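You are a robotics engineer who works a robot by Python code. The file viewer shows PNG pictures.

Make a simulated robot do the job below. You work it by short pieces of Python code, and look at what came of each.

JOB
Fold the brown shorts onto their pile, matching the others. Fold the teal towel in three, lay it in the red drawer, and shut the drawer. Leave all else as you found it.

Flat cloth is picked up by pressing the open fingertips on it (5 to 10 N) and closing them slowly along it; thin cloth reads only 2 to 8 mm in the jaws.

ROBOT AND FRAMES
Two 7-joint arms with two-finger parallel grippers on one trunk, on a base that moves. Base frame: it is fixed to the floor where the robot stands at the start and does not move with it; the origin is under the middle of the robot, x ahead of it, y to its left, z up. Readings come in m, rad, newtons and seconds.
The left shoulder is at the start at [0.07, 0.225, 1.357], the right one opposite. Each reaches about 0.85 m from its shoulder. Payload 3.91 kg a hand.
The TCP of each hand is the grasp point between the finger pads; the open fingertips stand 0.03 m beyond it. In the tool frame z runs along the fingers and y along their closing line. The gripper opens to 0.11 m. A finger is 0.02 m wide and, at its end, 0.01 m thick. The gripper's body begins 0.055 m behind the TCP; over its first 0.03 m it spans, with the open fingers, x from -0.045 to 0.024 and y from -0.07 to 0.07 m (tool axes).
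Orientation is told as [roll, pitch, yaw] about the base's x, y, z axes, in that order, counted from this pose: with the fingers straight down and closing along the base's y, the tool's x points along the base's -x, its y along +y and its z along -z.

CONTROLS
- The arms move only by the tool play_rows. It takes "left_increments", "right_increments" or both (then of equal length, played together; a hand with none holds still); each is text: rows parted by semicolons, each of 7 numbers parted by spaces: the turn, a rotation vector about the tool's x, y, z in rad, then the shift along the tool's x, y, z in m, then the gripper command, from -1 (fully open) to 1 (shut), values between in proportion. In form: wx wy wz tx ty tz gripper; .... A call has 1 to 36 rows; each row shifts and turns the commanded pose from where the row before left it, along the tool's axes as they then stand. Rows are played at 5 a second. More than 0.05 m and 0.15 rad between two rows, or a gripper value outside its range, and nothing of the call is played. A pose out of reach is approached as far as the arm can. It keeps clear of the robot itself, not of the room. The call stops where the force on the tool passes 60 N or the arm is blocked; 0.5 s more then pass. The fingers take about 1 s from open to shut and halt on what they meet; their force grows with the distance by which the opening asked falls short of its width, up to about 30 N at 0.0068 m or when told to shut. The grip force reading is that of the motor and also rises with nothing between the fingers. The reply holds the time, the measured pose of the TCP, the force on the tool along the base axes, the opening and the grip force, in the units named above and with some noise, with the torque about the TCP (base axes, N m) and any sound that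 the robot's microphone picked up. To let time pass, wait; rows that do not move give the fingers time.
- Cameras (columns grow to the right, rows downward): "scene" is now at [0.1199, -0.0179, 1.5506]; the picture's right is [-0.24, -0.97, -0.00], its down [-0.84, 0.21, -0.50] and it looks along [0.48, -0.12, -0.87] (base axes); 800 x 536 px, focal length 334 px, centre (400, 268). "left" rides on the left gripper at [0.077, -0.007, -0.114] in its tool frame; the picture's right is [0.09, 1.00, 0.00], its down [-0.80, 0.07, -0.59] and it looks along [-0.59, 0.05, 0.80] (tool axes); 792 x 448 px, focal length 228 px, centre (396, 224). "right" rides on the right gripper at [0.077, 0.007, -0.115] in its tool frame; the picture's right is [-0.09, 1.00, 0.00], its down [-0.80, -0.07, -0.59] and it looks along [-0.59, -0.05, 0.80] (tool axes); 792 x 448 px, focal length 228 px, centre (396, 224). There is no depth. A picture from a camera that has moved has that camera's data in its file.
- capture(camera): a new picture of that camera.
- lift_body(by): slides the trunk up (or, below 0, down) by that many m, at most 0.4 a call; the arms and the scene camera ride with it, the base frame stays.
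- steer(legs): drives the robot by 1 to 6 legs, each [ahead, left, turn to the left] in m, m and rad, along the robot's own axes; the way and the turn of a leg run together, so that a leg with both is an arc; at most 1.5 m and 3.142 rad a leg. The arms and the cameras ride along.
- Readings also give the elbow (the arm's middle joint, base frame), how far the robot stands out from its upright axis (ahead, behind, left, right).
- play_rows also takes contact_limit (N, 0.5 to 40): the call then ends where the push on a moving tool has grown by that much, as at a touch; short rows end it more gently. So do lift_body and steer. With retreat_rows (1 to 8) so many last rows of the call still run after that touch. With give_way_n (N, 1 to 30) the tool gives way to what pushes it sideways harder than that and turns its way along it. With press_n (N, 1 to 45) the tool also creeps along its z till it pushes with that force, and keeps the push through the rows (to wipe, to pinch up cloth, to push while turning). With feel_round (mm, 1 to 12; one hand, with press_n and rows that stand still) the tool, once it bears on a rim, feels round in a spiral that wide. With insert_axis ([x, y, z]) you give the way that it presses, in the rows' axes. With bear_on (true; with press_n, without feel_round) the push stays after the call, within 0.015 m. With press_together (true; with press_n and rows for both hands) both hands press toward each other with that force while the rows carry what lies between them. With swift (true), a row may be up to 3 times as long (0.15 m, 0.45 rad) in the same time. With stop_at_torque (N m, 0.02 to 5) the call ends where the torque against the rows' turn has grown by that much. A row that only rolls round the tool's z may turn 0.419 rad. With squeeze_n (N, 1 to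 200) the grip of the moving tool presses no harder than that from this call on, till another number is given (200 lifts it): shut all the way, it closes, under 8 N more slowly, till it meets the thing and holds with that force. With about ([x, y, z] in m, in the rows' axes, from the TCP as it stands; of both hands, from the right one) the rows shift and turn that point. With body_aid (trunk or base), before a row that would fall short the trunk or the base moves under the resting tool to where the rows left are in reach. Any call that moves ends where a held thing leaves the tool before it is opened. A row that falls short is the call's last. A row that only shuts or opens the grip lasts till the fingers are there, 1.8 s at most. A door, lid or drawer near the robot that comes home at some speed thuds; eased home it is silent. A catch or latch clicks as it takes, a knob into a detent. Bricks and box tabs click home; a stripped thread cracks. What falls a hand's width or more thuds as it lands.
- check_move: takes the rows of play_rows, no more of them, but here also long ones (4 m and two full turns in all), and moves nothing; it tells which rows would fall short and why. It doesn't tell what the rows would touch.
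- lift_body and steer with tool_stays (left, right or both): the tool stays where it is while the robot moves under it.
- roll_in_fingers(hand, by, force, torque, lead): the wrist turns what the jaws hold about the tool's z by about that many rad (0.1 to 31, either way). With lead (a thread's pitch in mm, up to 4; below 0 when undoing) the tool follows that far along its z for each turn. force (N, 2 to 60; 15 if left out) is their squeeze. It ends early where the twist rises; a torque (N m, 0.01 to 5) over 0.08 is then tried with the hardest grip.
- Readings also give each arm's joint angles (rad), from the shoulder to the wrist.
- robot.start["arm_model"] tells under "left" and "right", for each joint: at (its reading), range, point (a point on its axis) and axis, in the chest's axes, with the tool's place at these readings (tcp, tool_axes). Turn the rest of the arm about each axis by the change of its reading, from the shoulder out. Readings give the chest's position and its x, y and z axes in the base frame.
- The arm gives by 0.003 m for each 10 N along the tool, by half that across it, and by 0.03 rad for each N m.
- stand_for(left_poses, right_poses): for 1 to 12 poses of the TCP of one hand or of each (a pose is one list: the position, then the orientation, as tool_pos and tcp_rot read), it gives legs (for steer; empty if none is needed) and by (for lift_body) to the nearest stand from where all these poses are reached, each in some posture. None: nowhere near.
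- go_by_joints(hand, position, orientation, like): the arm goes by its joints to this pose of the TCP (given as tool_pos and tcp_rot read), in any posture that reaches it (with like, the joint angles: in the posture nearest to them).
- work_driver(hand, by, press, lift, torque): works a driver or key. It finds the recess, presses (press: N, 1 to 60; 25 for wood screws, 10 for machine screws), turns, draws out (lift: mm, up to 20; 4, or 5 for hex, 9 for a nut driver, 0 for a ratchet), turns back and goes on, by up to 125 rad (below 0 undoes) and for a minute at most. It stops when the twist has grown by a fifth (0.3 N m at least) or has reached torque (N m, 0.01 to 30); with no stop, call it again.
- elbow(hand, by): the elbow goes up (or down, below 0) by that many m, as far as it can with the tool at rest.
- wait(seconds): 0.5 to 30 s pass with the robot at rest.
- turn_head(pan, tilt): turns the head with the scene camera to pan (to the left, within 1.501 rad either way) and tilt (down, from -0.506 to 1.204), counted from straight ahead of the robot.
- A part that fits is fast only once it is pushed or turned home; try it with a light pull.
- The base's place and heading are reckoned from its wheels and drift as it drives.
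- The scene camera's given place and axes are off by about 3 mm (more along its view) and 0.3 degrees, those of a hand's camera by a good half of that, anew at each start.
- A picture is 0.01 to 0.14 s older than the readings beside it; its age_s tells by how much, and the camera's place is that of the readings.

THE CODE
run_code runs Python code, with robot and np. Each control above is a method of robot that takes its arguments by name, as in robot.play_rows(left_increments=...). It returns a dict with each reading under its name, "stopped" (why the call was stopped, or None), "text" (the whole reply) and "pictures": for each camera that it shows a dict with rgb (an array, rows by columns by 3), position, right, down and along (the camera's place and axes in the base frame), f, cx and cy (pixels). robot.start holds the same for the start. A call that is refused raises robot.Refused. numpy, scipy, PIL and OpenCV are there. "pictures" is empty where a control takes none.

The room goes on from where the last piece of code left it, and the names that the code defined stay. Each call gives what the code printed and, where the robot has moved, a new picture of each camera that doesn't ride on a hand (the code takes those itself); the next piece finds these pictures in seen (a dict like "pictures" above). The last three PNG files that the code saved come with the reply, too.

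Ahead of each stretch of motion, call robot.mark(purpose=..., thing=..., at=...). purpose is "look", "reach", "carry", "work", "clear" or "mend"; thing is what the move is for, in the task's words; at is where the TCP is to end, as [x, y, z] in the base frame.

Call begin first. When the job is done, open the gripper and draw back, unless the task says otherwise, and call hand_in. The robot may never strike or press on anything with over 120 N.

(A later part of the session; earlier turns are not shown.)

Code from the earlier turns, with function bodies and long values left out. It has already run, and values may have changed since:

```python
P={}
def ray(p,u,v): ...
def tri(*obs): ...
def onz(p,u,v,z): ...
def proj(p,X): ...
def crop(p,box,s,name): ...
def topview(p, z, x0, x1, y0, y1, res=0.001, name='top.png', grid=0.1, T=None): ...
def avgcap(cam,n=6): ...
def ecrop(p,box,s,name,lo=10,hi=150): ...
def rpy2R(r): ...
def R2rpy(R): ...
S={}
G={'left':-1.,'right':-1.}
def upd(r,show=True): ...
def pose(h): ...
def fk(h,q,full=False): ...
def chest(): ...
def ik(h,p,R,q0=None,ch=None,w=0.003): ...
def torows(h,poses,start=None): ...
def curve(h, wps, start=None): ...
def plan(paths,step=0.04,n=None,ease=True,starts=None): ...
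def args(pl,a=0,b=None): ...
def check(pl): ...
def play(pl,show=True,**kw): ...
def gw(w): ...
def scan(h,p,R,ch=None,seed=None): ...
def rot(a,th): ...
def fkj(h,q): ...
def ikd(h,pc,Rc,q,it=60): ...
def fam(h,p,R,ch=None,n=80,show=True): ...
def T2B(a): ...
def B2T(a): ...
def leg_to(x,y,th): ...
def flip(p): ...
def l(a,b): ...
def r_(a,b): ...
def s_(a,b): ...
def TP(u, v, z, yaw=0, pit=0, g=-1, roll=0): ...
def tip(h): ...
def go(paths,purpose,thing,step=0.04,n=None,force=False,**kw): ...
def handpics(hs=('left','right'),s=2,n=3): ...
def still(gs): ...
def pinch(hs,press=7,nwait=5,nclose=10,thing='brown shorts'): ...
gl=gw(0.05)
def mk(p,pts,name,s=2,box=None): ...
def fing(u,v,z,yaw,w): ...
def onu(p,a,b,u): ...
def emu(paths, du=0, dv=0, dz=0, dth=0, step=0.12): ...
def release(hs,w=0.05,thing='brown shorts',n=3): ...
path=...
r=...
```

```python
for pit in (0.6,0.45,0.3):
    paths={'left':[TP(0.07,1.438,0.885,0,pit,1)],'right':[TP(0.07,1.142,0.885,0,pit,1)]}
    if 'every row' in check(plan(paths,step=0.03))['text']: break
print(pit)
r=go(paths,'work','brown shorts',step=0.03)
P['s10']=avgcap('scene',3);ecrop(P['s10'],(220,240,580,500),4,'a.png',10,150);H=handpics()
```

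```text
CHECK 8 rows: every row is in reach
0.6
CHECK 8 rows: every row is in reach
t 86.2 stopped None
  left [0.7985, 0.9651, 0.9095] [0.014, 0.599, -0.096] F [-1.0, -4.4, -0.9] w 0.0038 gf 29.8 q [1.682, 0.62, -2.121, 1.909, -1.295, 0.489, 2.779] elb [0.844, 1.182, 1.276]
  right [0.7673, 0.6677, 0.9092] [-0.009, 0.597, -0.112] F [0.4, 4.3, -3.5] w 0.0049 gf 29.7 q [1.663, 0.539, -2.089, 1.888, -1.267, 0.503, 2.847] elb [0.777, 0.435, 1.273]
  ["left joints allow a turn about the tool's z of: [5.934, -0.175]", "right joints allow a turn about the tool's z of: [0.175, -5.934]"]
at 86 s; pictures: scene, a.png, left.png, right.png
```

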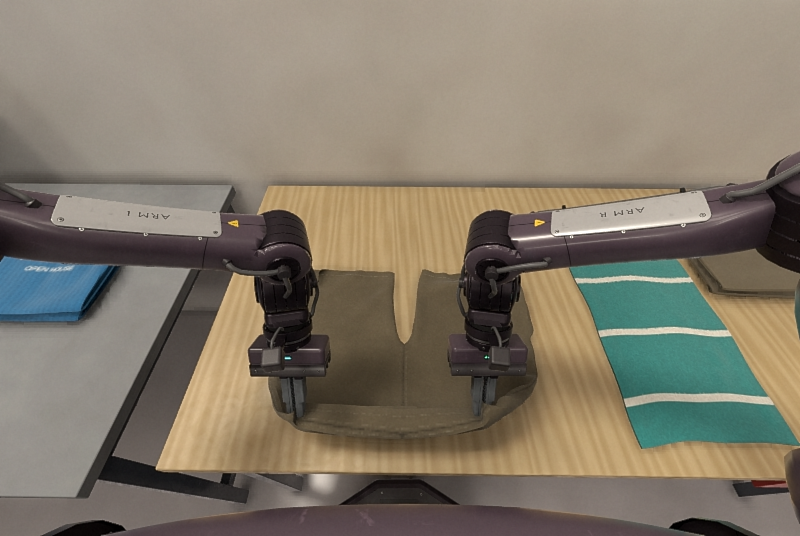

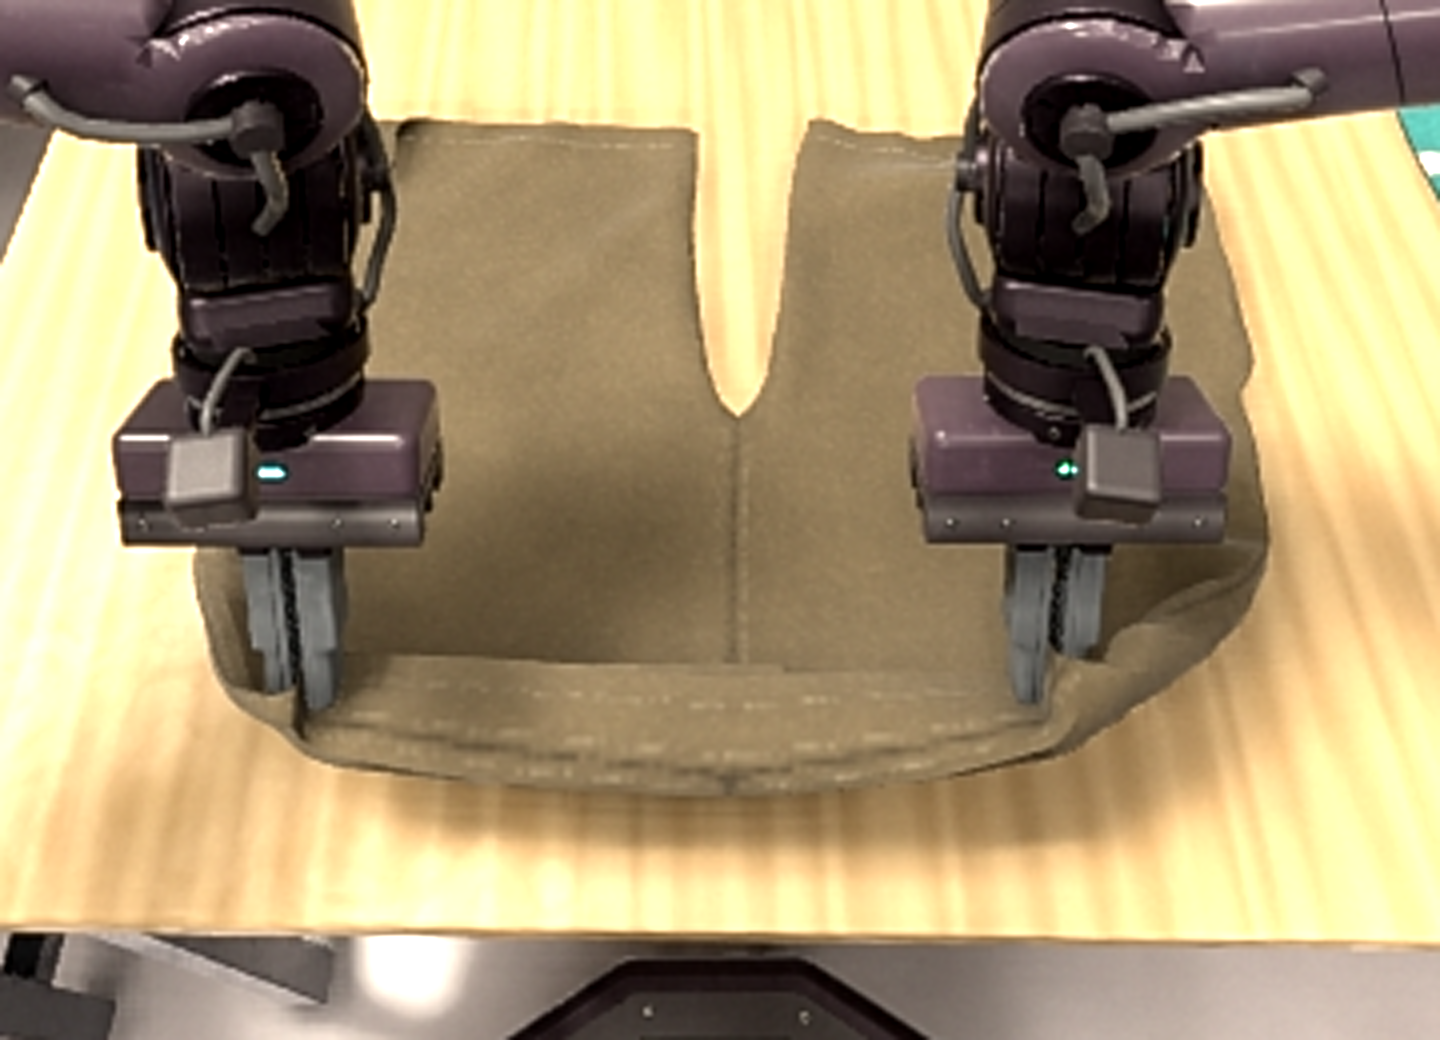

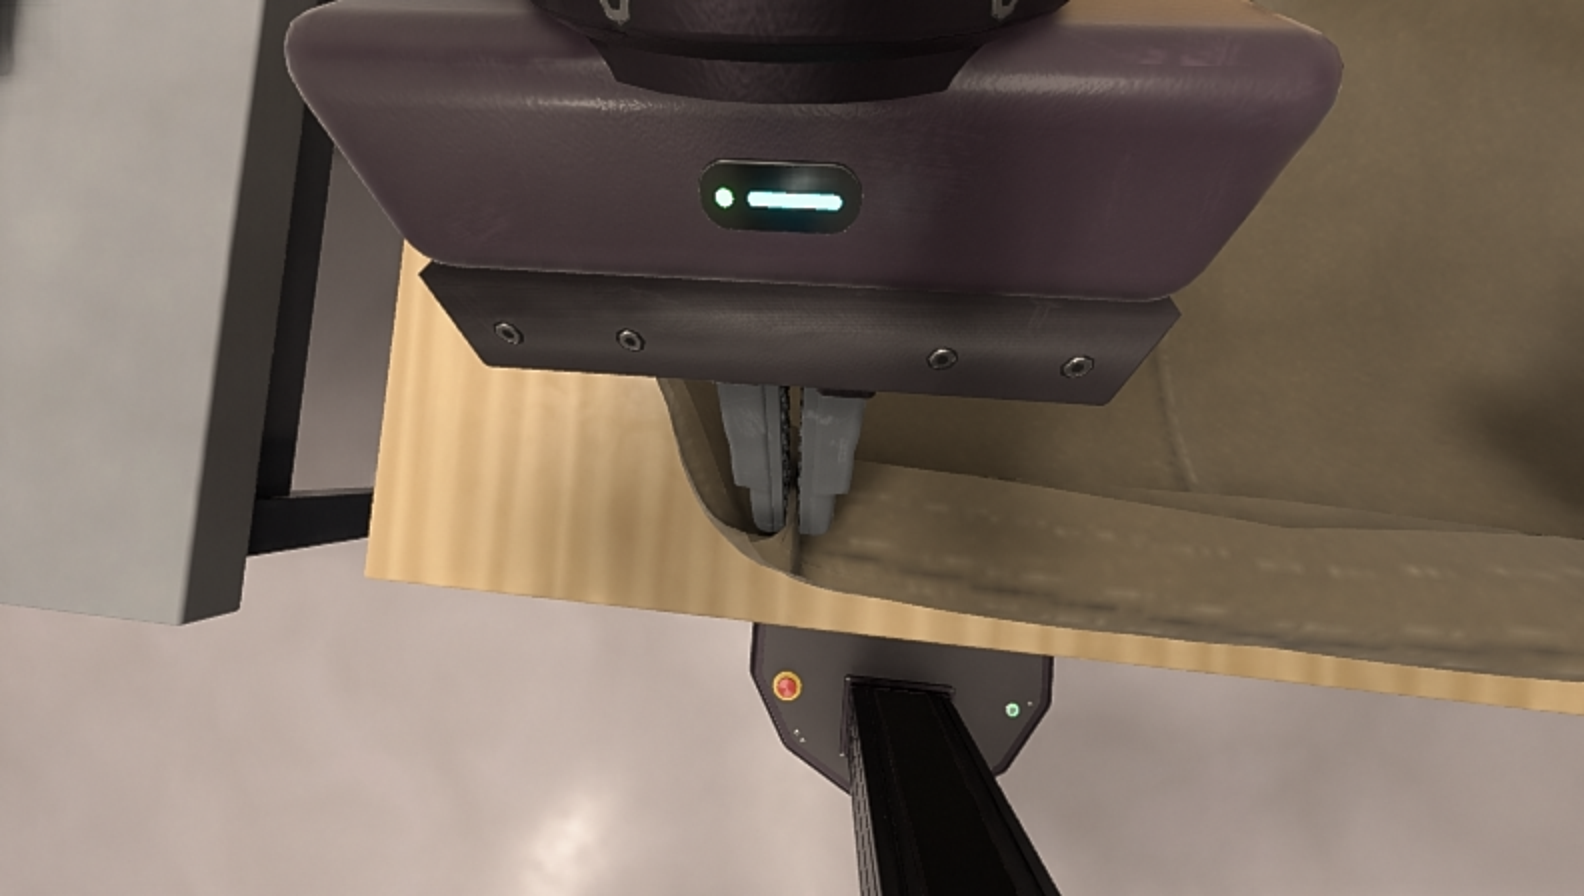

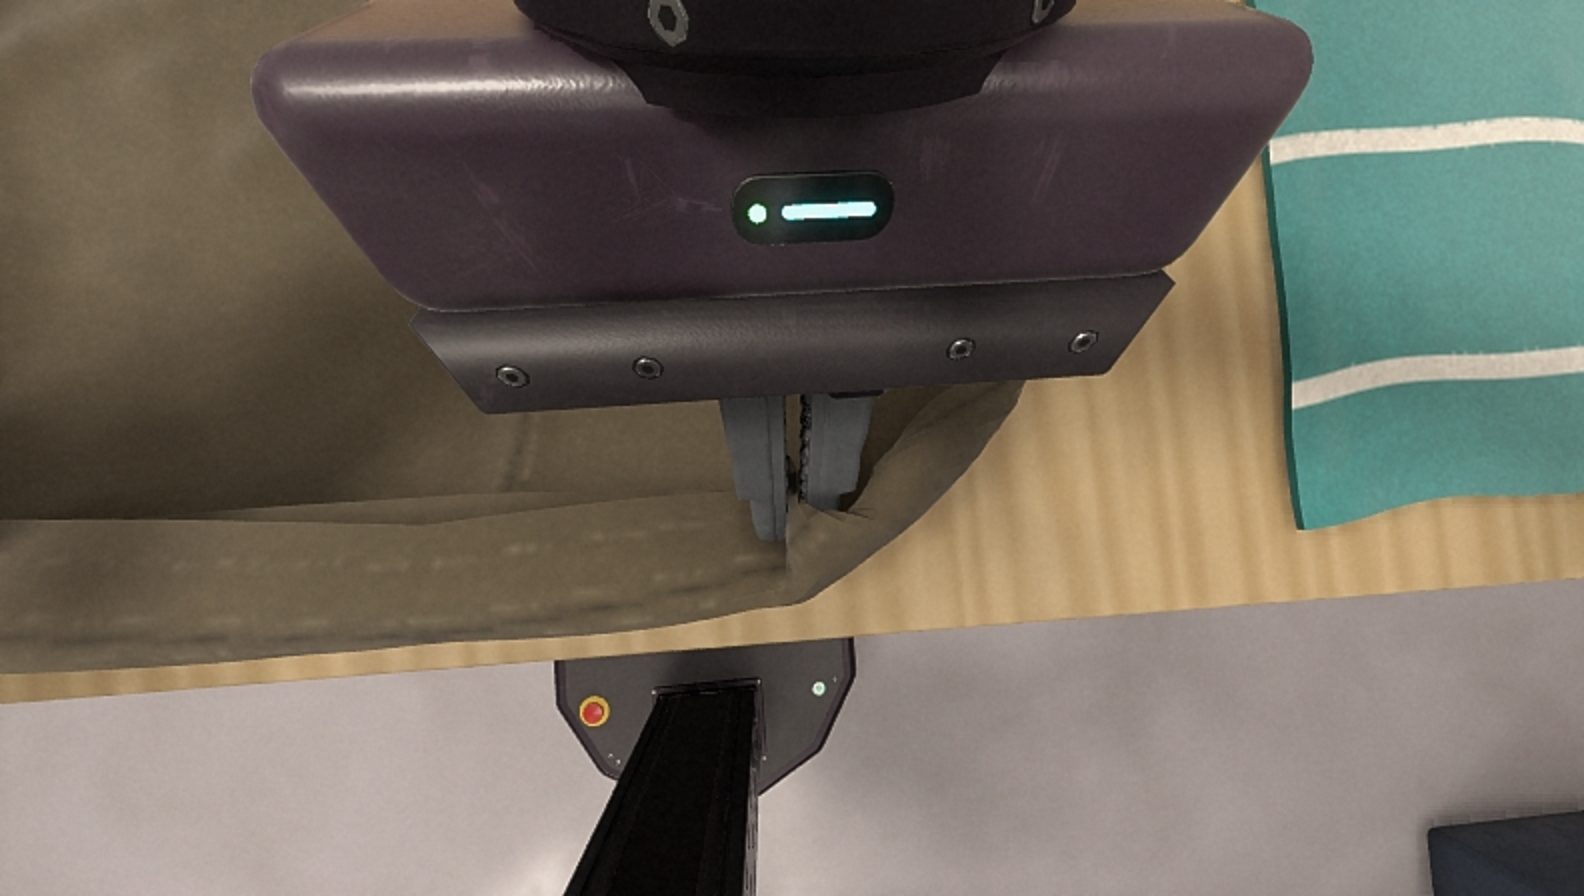

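```python
release(['left','right'],w=0.055,n=4)
P['s11']=avgcap('scene',3);ecrop(P['s11'],(220,240,580,500),4,'a.png',10,150);H=handpics(s=1.5)
```

```text
[('left', 0.0551), ('right', 0.0545)] None
at 89 s; pictures: scene, a.png, left.png, right.png
```

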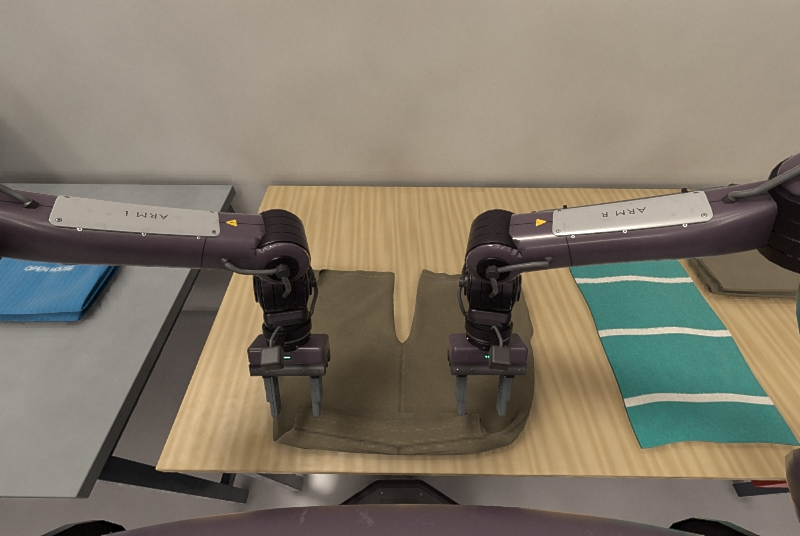

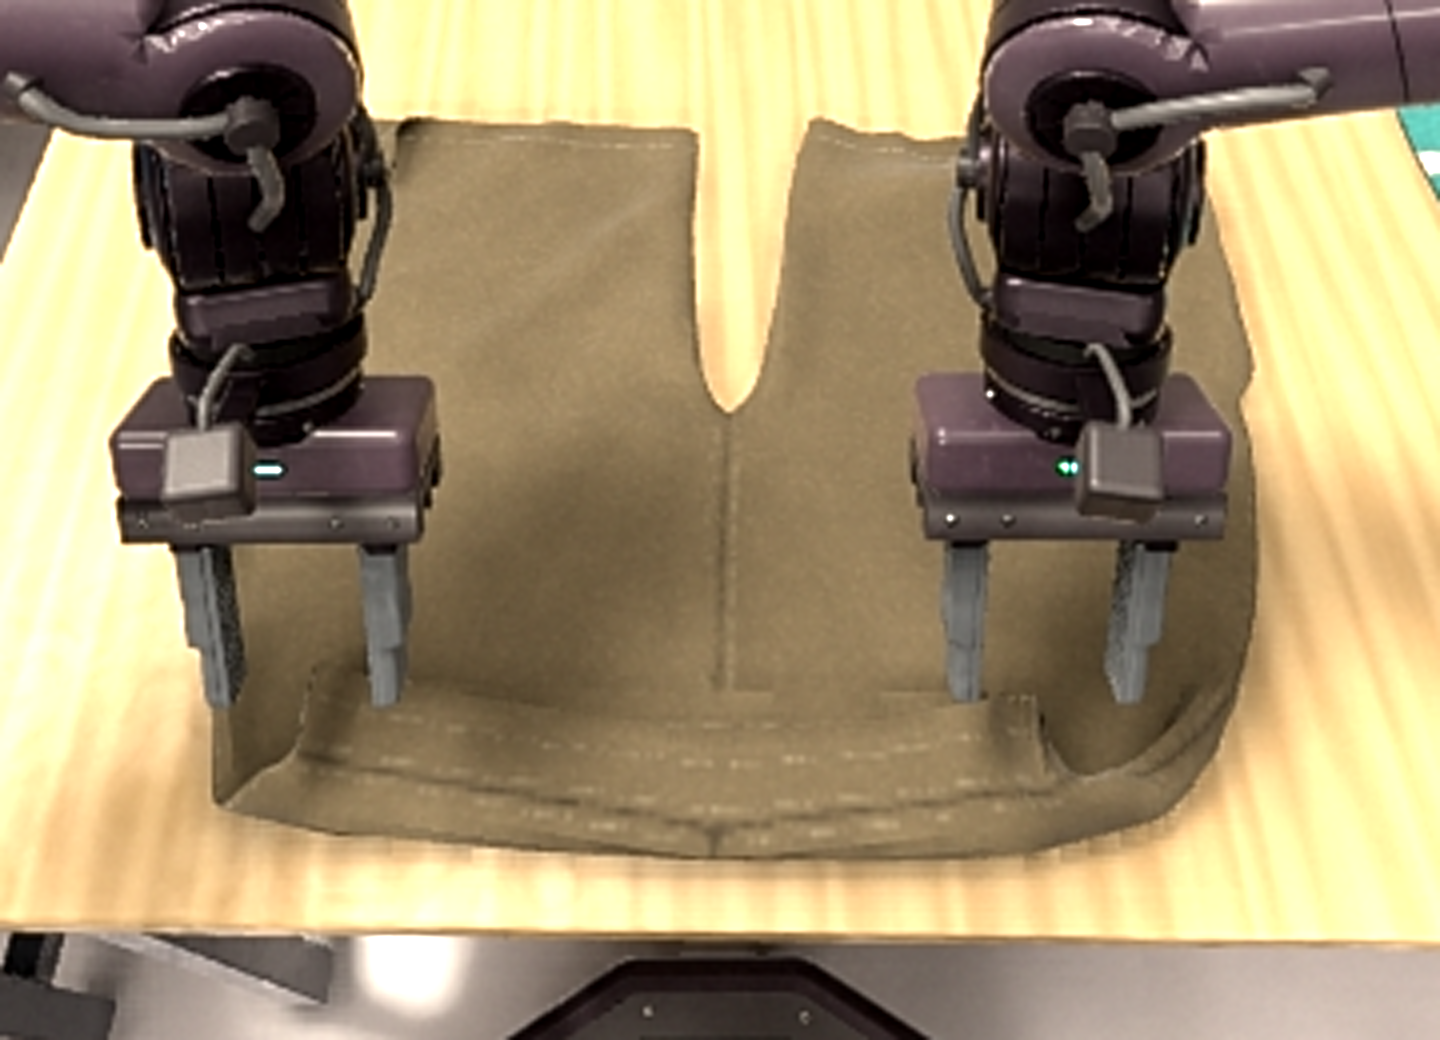

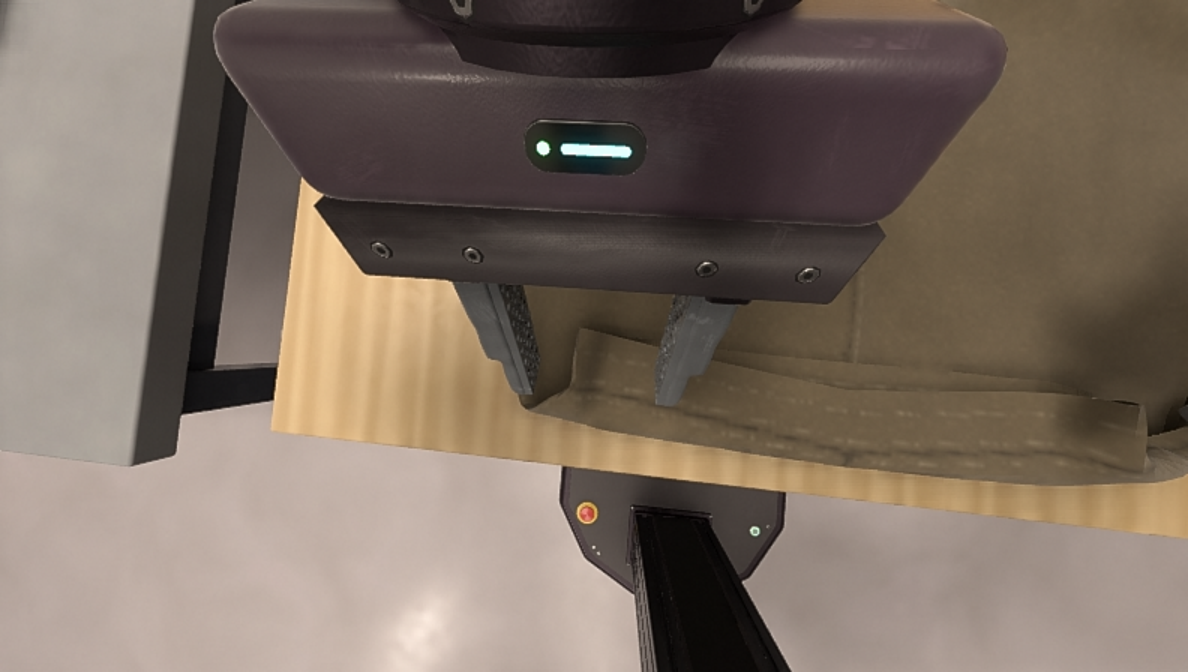

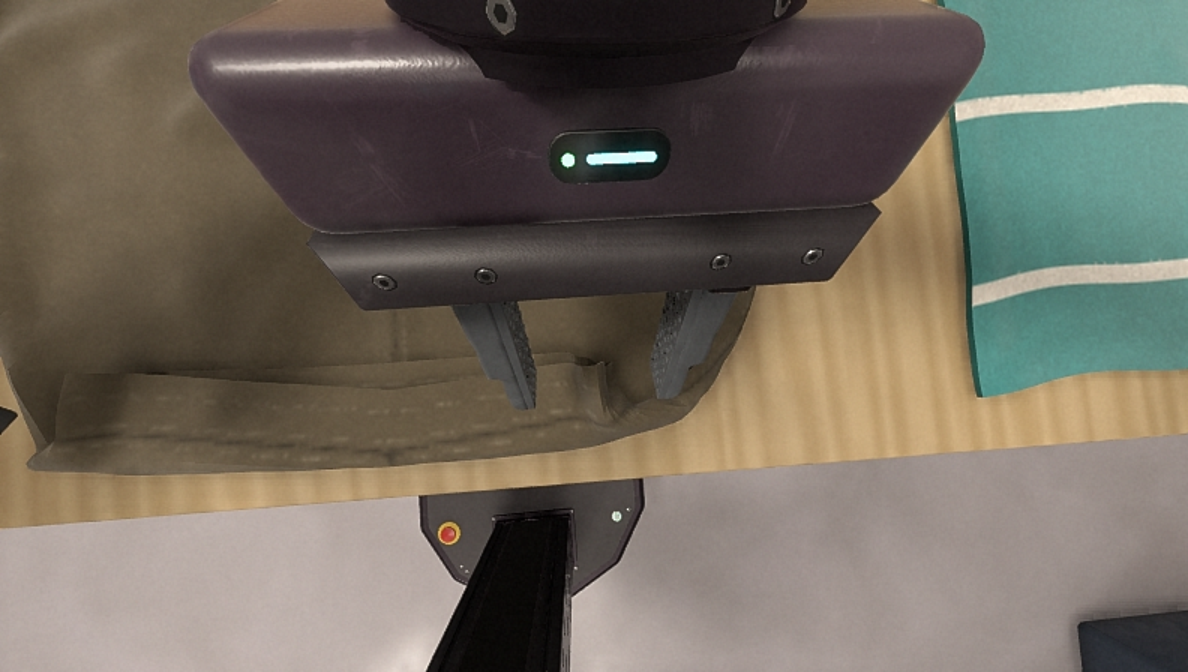

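```python
HL,HR=H['left'],H['right']
for n,o in dict(Lc=((HL,580/1.5,328/1.5),(HR,65/1.5,373/1.5),(P['s11'],220+315/4,240+668/4)),Rc=((HL,1145/1.5,403/1.5),(HR,607/1.5,362/1.5),(P['s11'],220+1035/4,240+697/4)),seam=((HL,848/1.5,460/1.5),(HR,365/1.5,455/1.5),(P['s11'],220+715/4,240+828/4)),Lfold=((HL,530/1.5,408/1.5),(HR,28/1.5,465/1.5),(P['s11'],220+218/4,240+803/4))).items():
    x,e=tri(*o);print(n,B2T(x).round(3),e)
ecrop(HL,(340,200,792,340),3,'a.png',20,160);ecrop(HR,(0,190,520,330),3,'b.png',20,160)
topview(P['s11'],0.803,-0.05,0.55,0.9,1.7,0.0006,'top.png',T=T2B);
```

```text
Lc [0.097 1.457 0.825] [0.0037, 0.001, 0.0042]
Rc [0.08  1.133 0.837] [0.0018, 0.0016, 0.0026]
seam [0.031 1.281 0.827] [0.0013, 0.0044, 0.005]
Lfold [0.042 1.489 0.818] [0.0049, 0.0018, 0.005]
at 89 s; pictures: a.png, b.png, top.png
```

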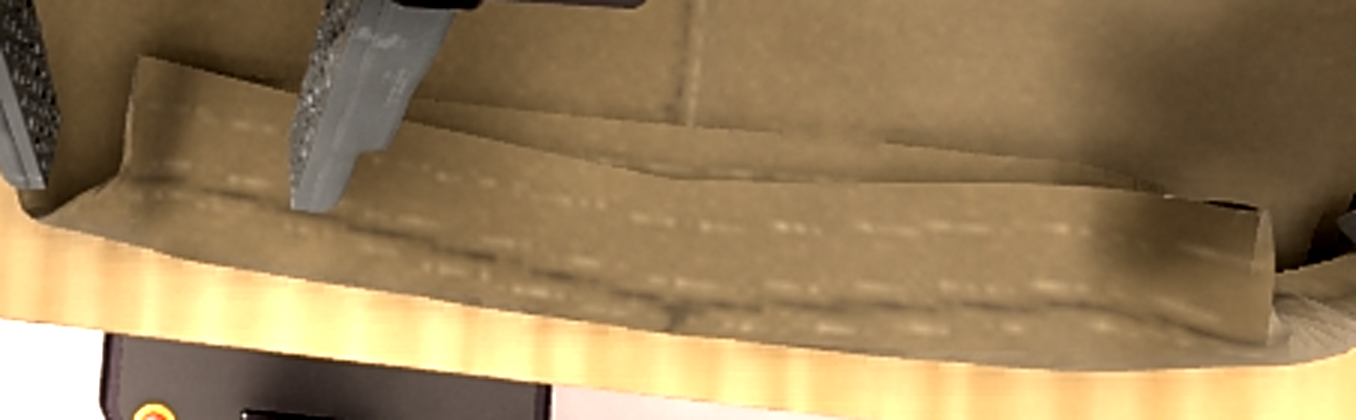

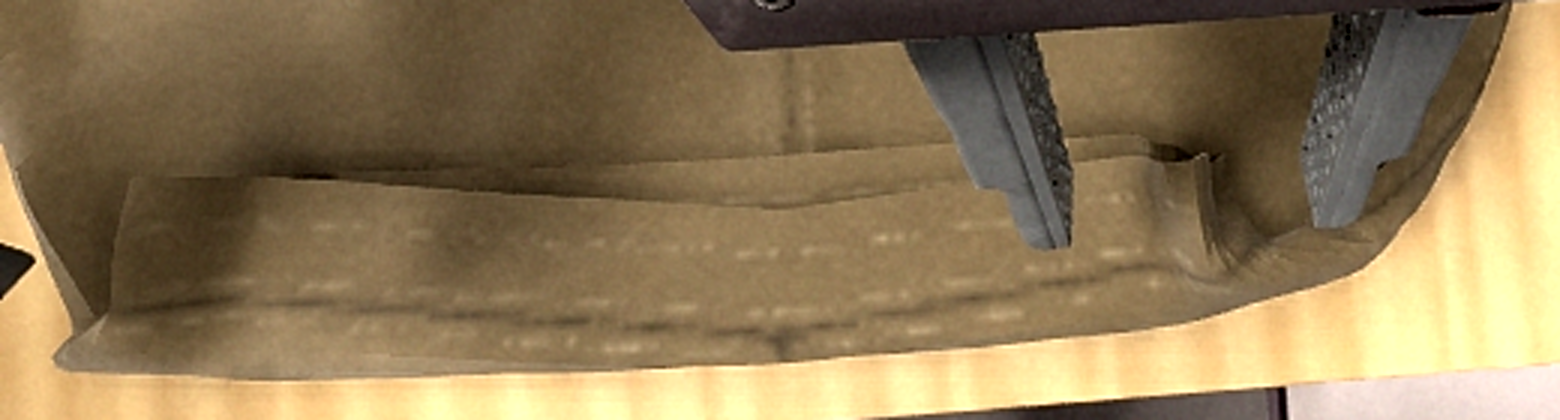

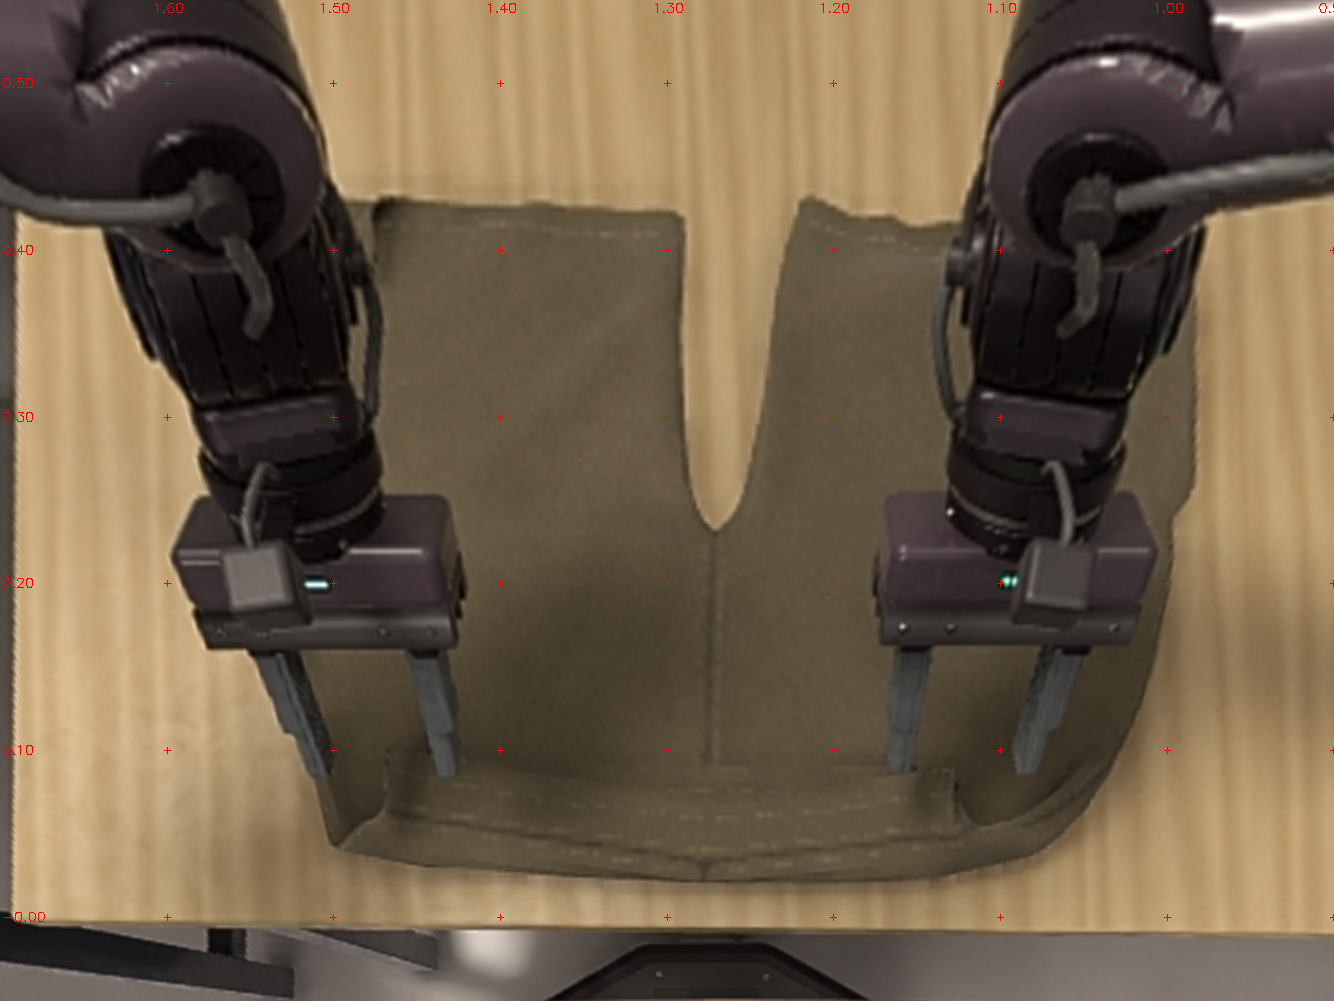

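```python
print('mast',[B2T(tri((HL,a/1.5,b/1.5),(HR,c_/1.5,d/1.5))[0]).round(3) for a,b,c_,d in[(634,508,493,519),(712,517,572,511)]],B2T([*S['robot x, y, heading'][:2],0]))
g=gw(0.04)
path=[(0.125,0.845,0.4),(0.122,0.812,0.35),(0.085,0.811,0.4),(0.04,0.822,0.5),(0.0,0.826,0.6),(-0.04,0.815,0.7),(-0.062,0.808,0.75)]
paths={'left':[TP(u,1.42,z,0,p_,g) for u,z,p_ in path],'right':[TP(u,1.168,z,0,p_,g) for u,z,p_ in path]}
check(plan(paths,step=0.018))
emu(paths,du=-0.06)
```

```text
mast [array([-0.261,  1.357,  0.28 ]), array([-0.264,  1.186,  0.273])] [-0.21366118  1.27183277  0.        ]
CHECK 18 rows: every row is in reach
EMU every row is in reach
at 89 s; pictures: scene
```

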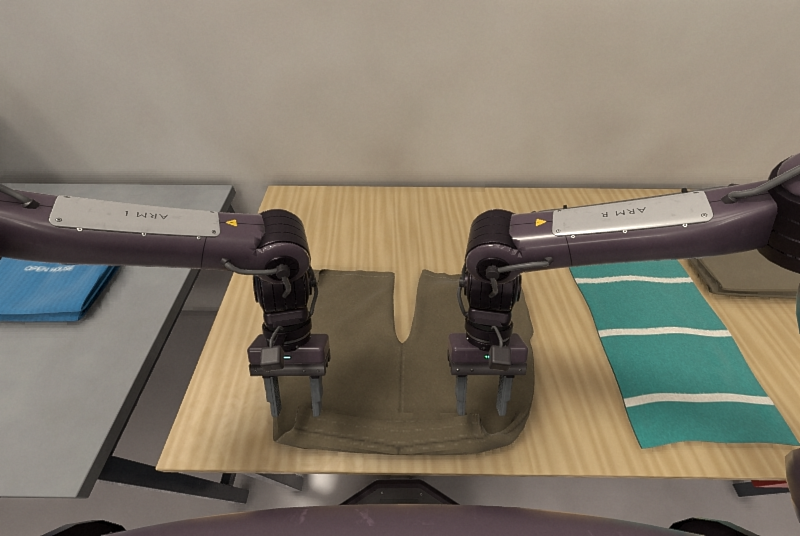

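```python
paths={'left':[TP(u,1.42,z,0,p_,g) for u,z,p_ in path[:4]],'right':[TP(u,1.168,z,0,p_,g) for u,z,p_ in path[:4]]}
r=go(paths,'mend','brown shorts',step=0.016)
def look(box=(220,240,580,500),hands=True,tv=None):
    global H,SC
    SC=avgcap('scene',3)
    if tv is None: ecrop(SC,box,4,'a.png',10,150)
    else: topview(SC,*tv,'a.png',T=T2B)
    if hands: H=handpics(s=1.5)
look()
```

```text
CHECK 14 rows: every row is in reach
t 92.2 stopped None
  left [0.7638, 0.9518, 0.8475] [0.021, 0.503, -0.11] F [-0.2, 0.0, -0.1] w 0.0389 gf 0.3 q [1.478, 0.604, -2.087, 1.939, -1.216, 0.204, 2.852] elb [0.845, 1.177, 1.227]
  right [0.736, 0.6953, 0.847] [-0.021, 0.503, -0.112] F [0.4, -1.0, -1.1] w 0.0386 gf 0.1 q [1.461, 0.492, -2.059, 1.902, -1.199, 0.223, 2.943] elb [0.783, 0.448, 1.222]
  ["left joints allow a turn about the tool's z of: [5.934, -0.175]", "right joints allow a turn about the tool's z of: [0.0, -6.109]"]
at 92 s; pictures: scene, a.png, left.png, right.png
```

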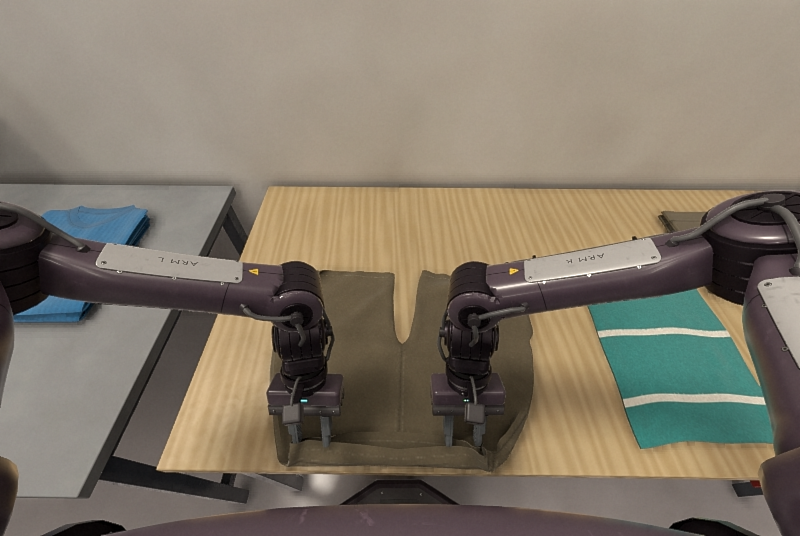

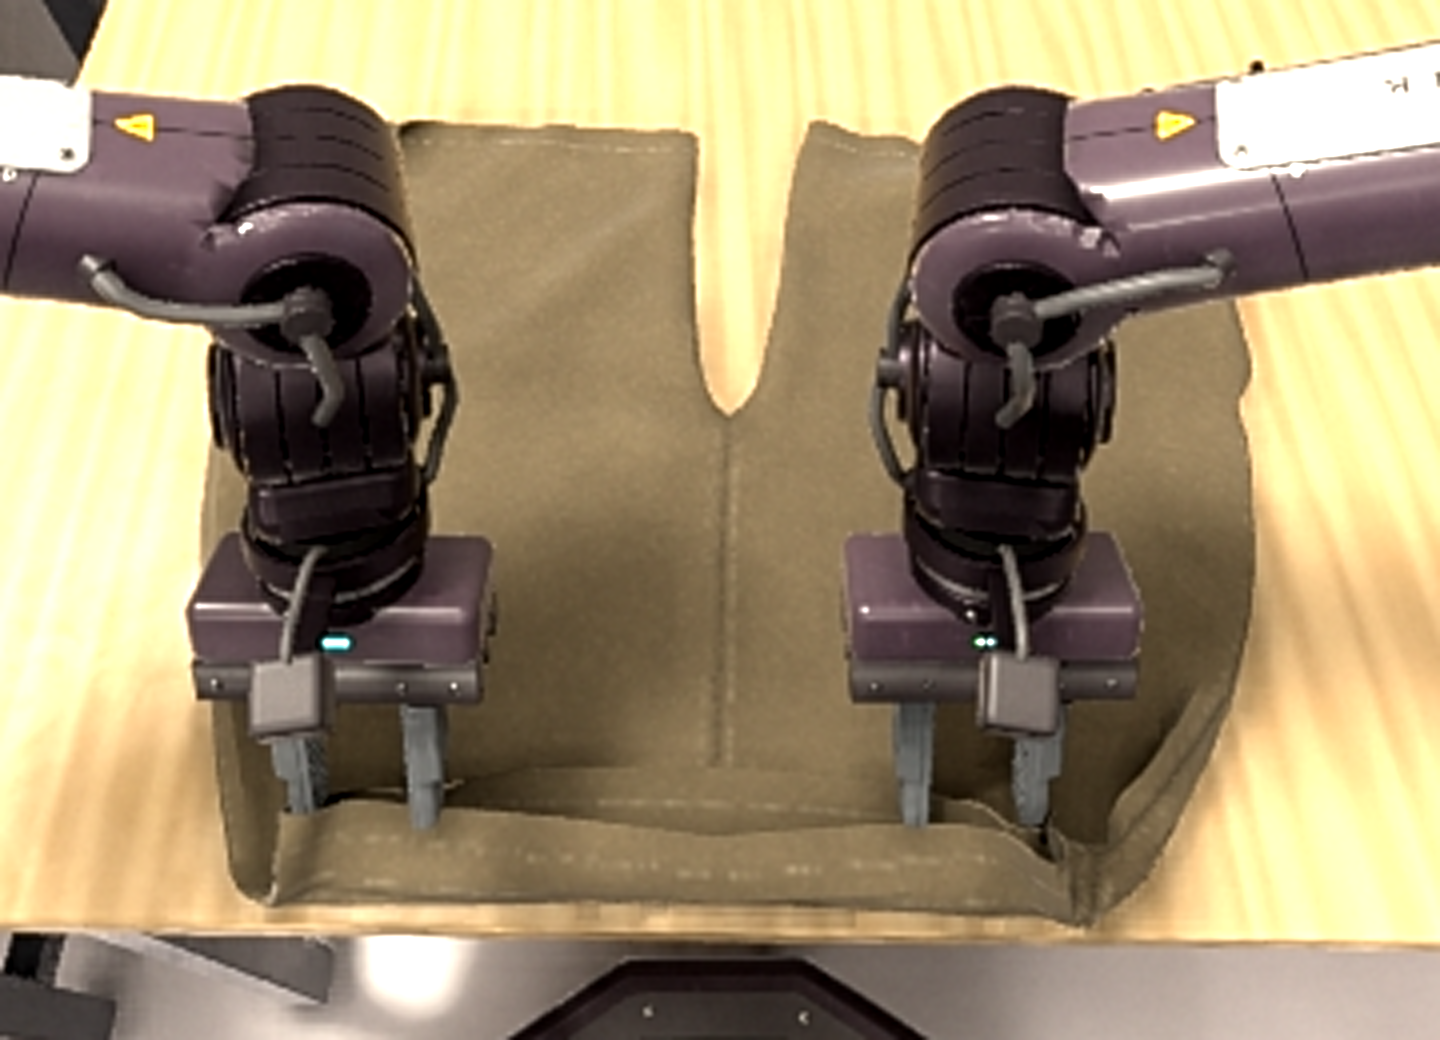

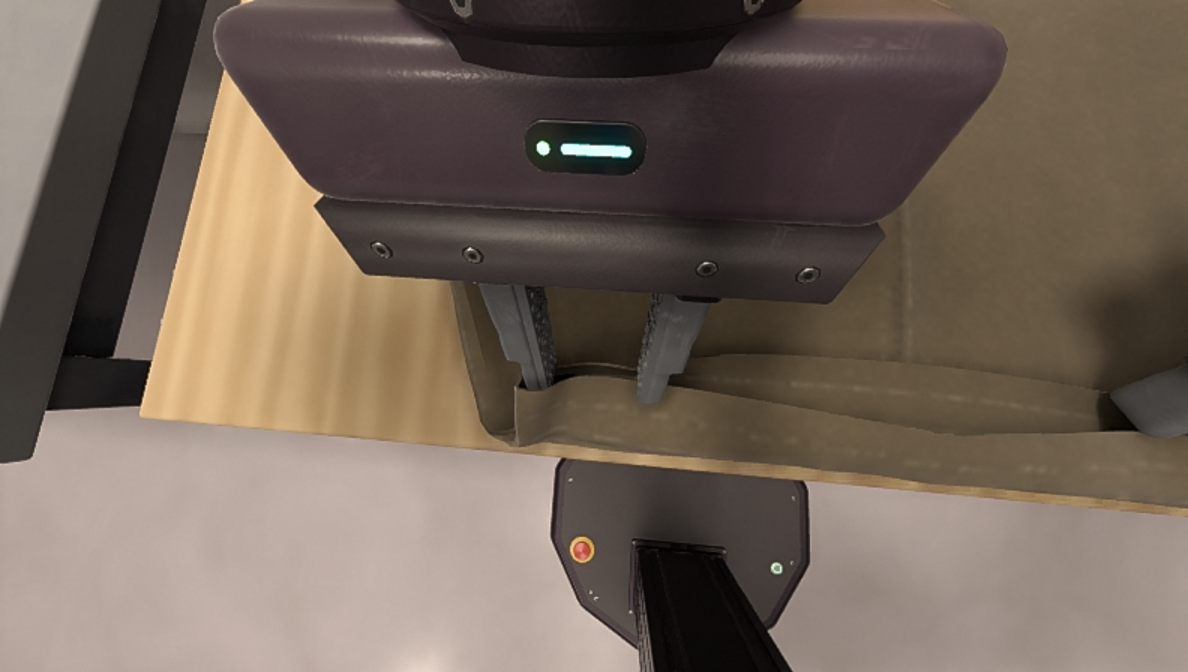

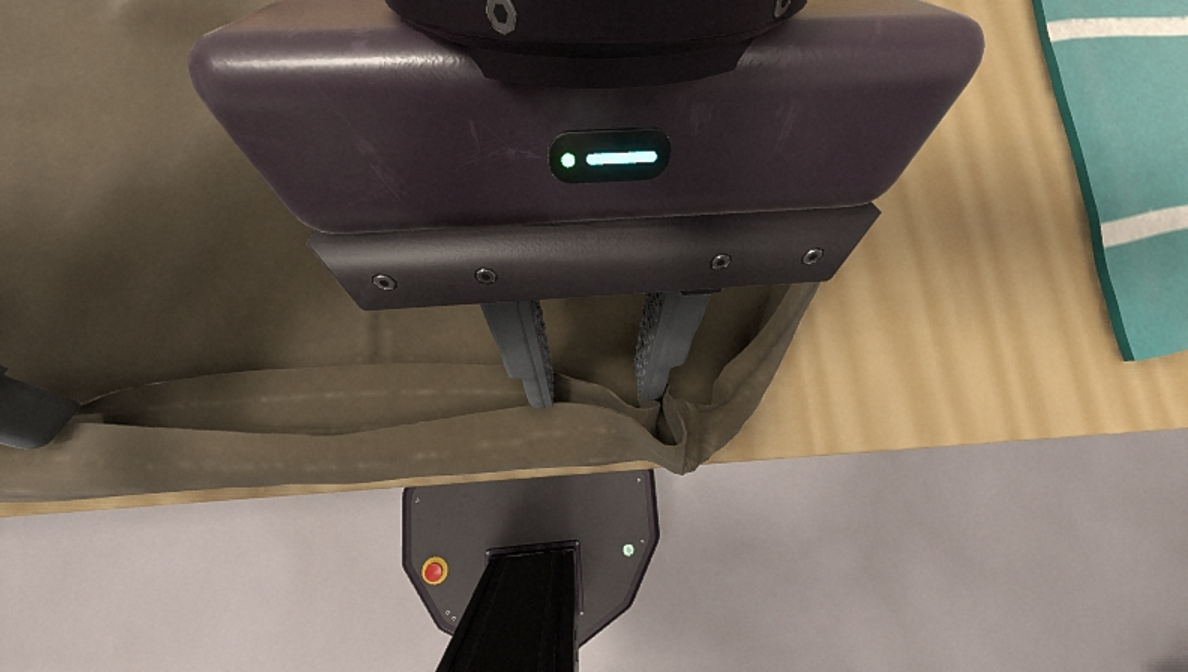

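```python
path2=[(0.0,0.82,0.55),(-0.035,0.815,0.62),(-0.062,0.808,0.7)]
paths={'left':[TP(u,1.422,z,0,p_,g) for u,z,p_ in path2],'right':[TP(u,1.162,z,0,p_,g) for u,z,p_ in path2]}
r=go(paths,'mend','brown shorts',step=0.016)
look()
```

```text
CHECK 9 rows: every row is in reach
t 95.2 stopped None
  left [0.6676, 0.9617, 0.8303] [-0.003, 0.696, -0.108] F [-0.2, 0.3, 0.4] w 0.0389 gf 0.1 q [1.349, 0.632, -2.14, 2.032, -1.157, 0.216, 2.908] elb [0.834, 1.186, 1.192]
  right [0.6408, 0.7034, 0.8307] [-0.003, 0.698, -0.11] F [-0.1, 0.0, 0.6] w 0.0386 gf 0.0 q [1.326, 0.518, -2.103, 1.993, -1.145, 0.236, 2.995] elb [0.771, 0.441, 1.183]
  ["left joints allow a turn about the tool's z of: [5.934, -0.175]", "right joints allow a turn about the tool's z of: [0.0, -6.109]"]
at 95 s; pictures: scene, a.png, left.png, right.png
```

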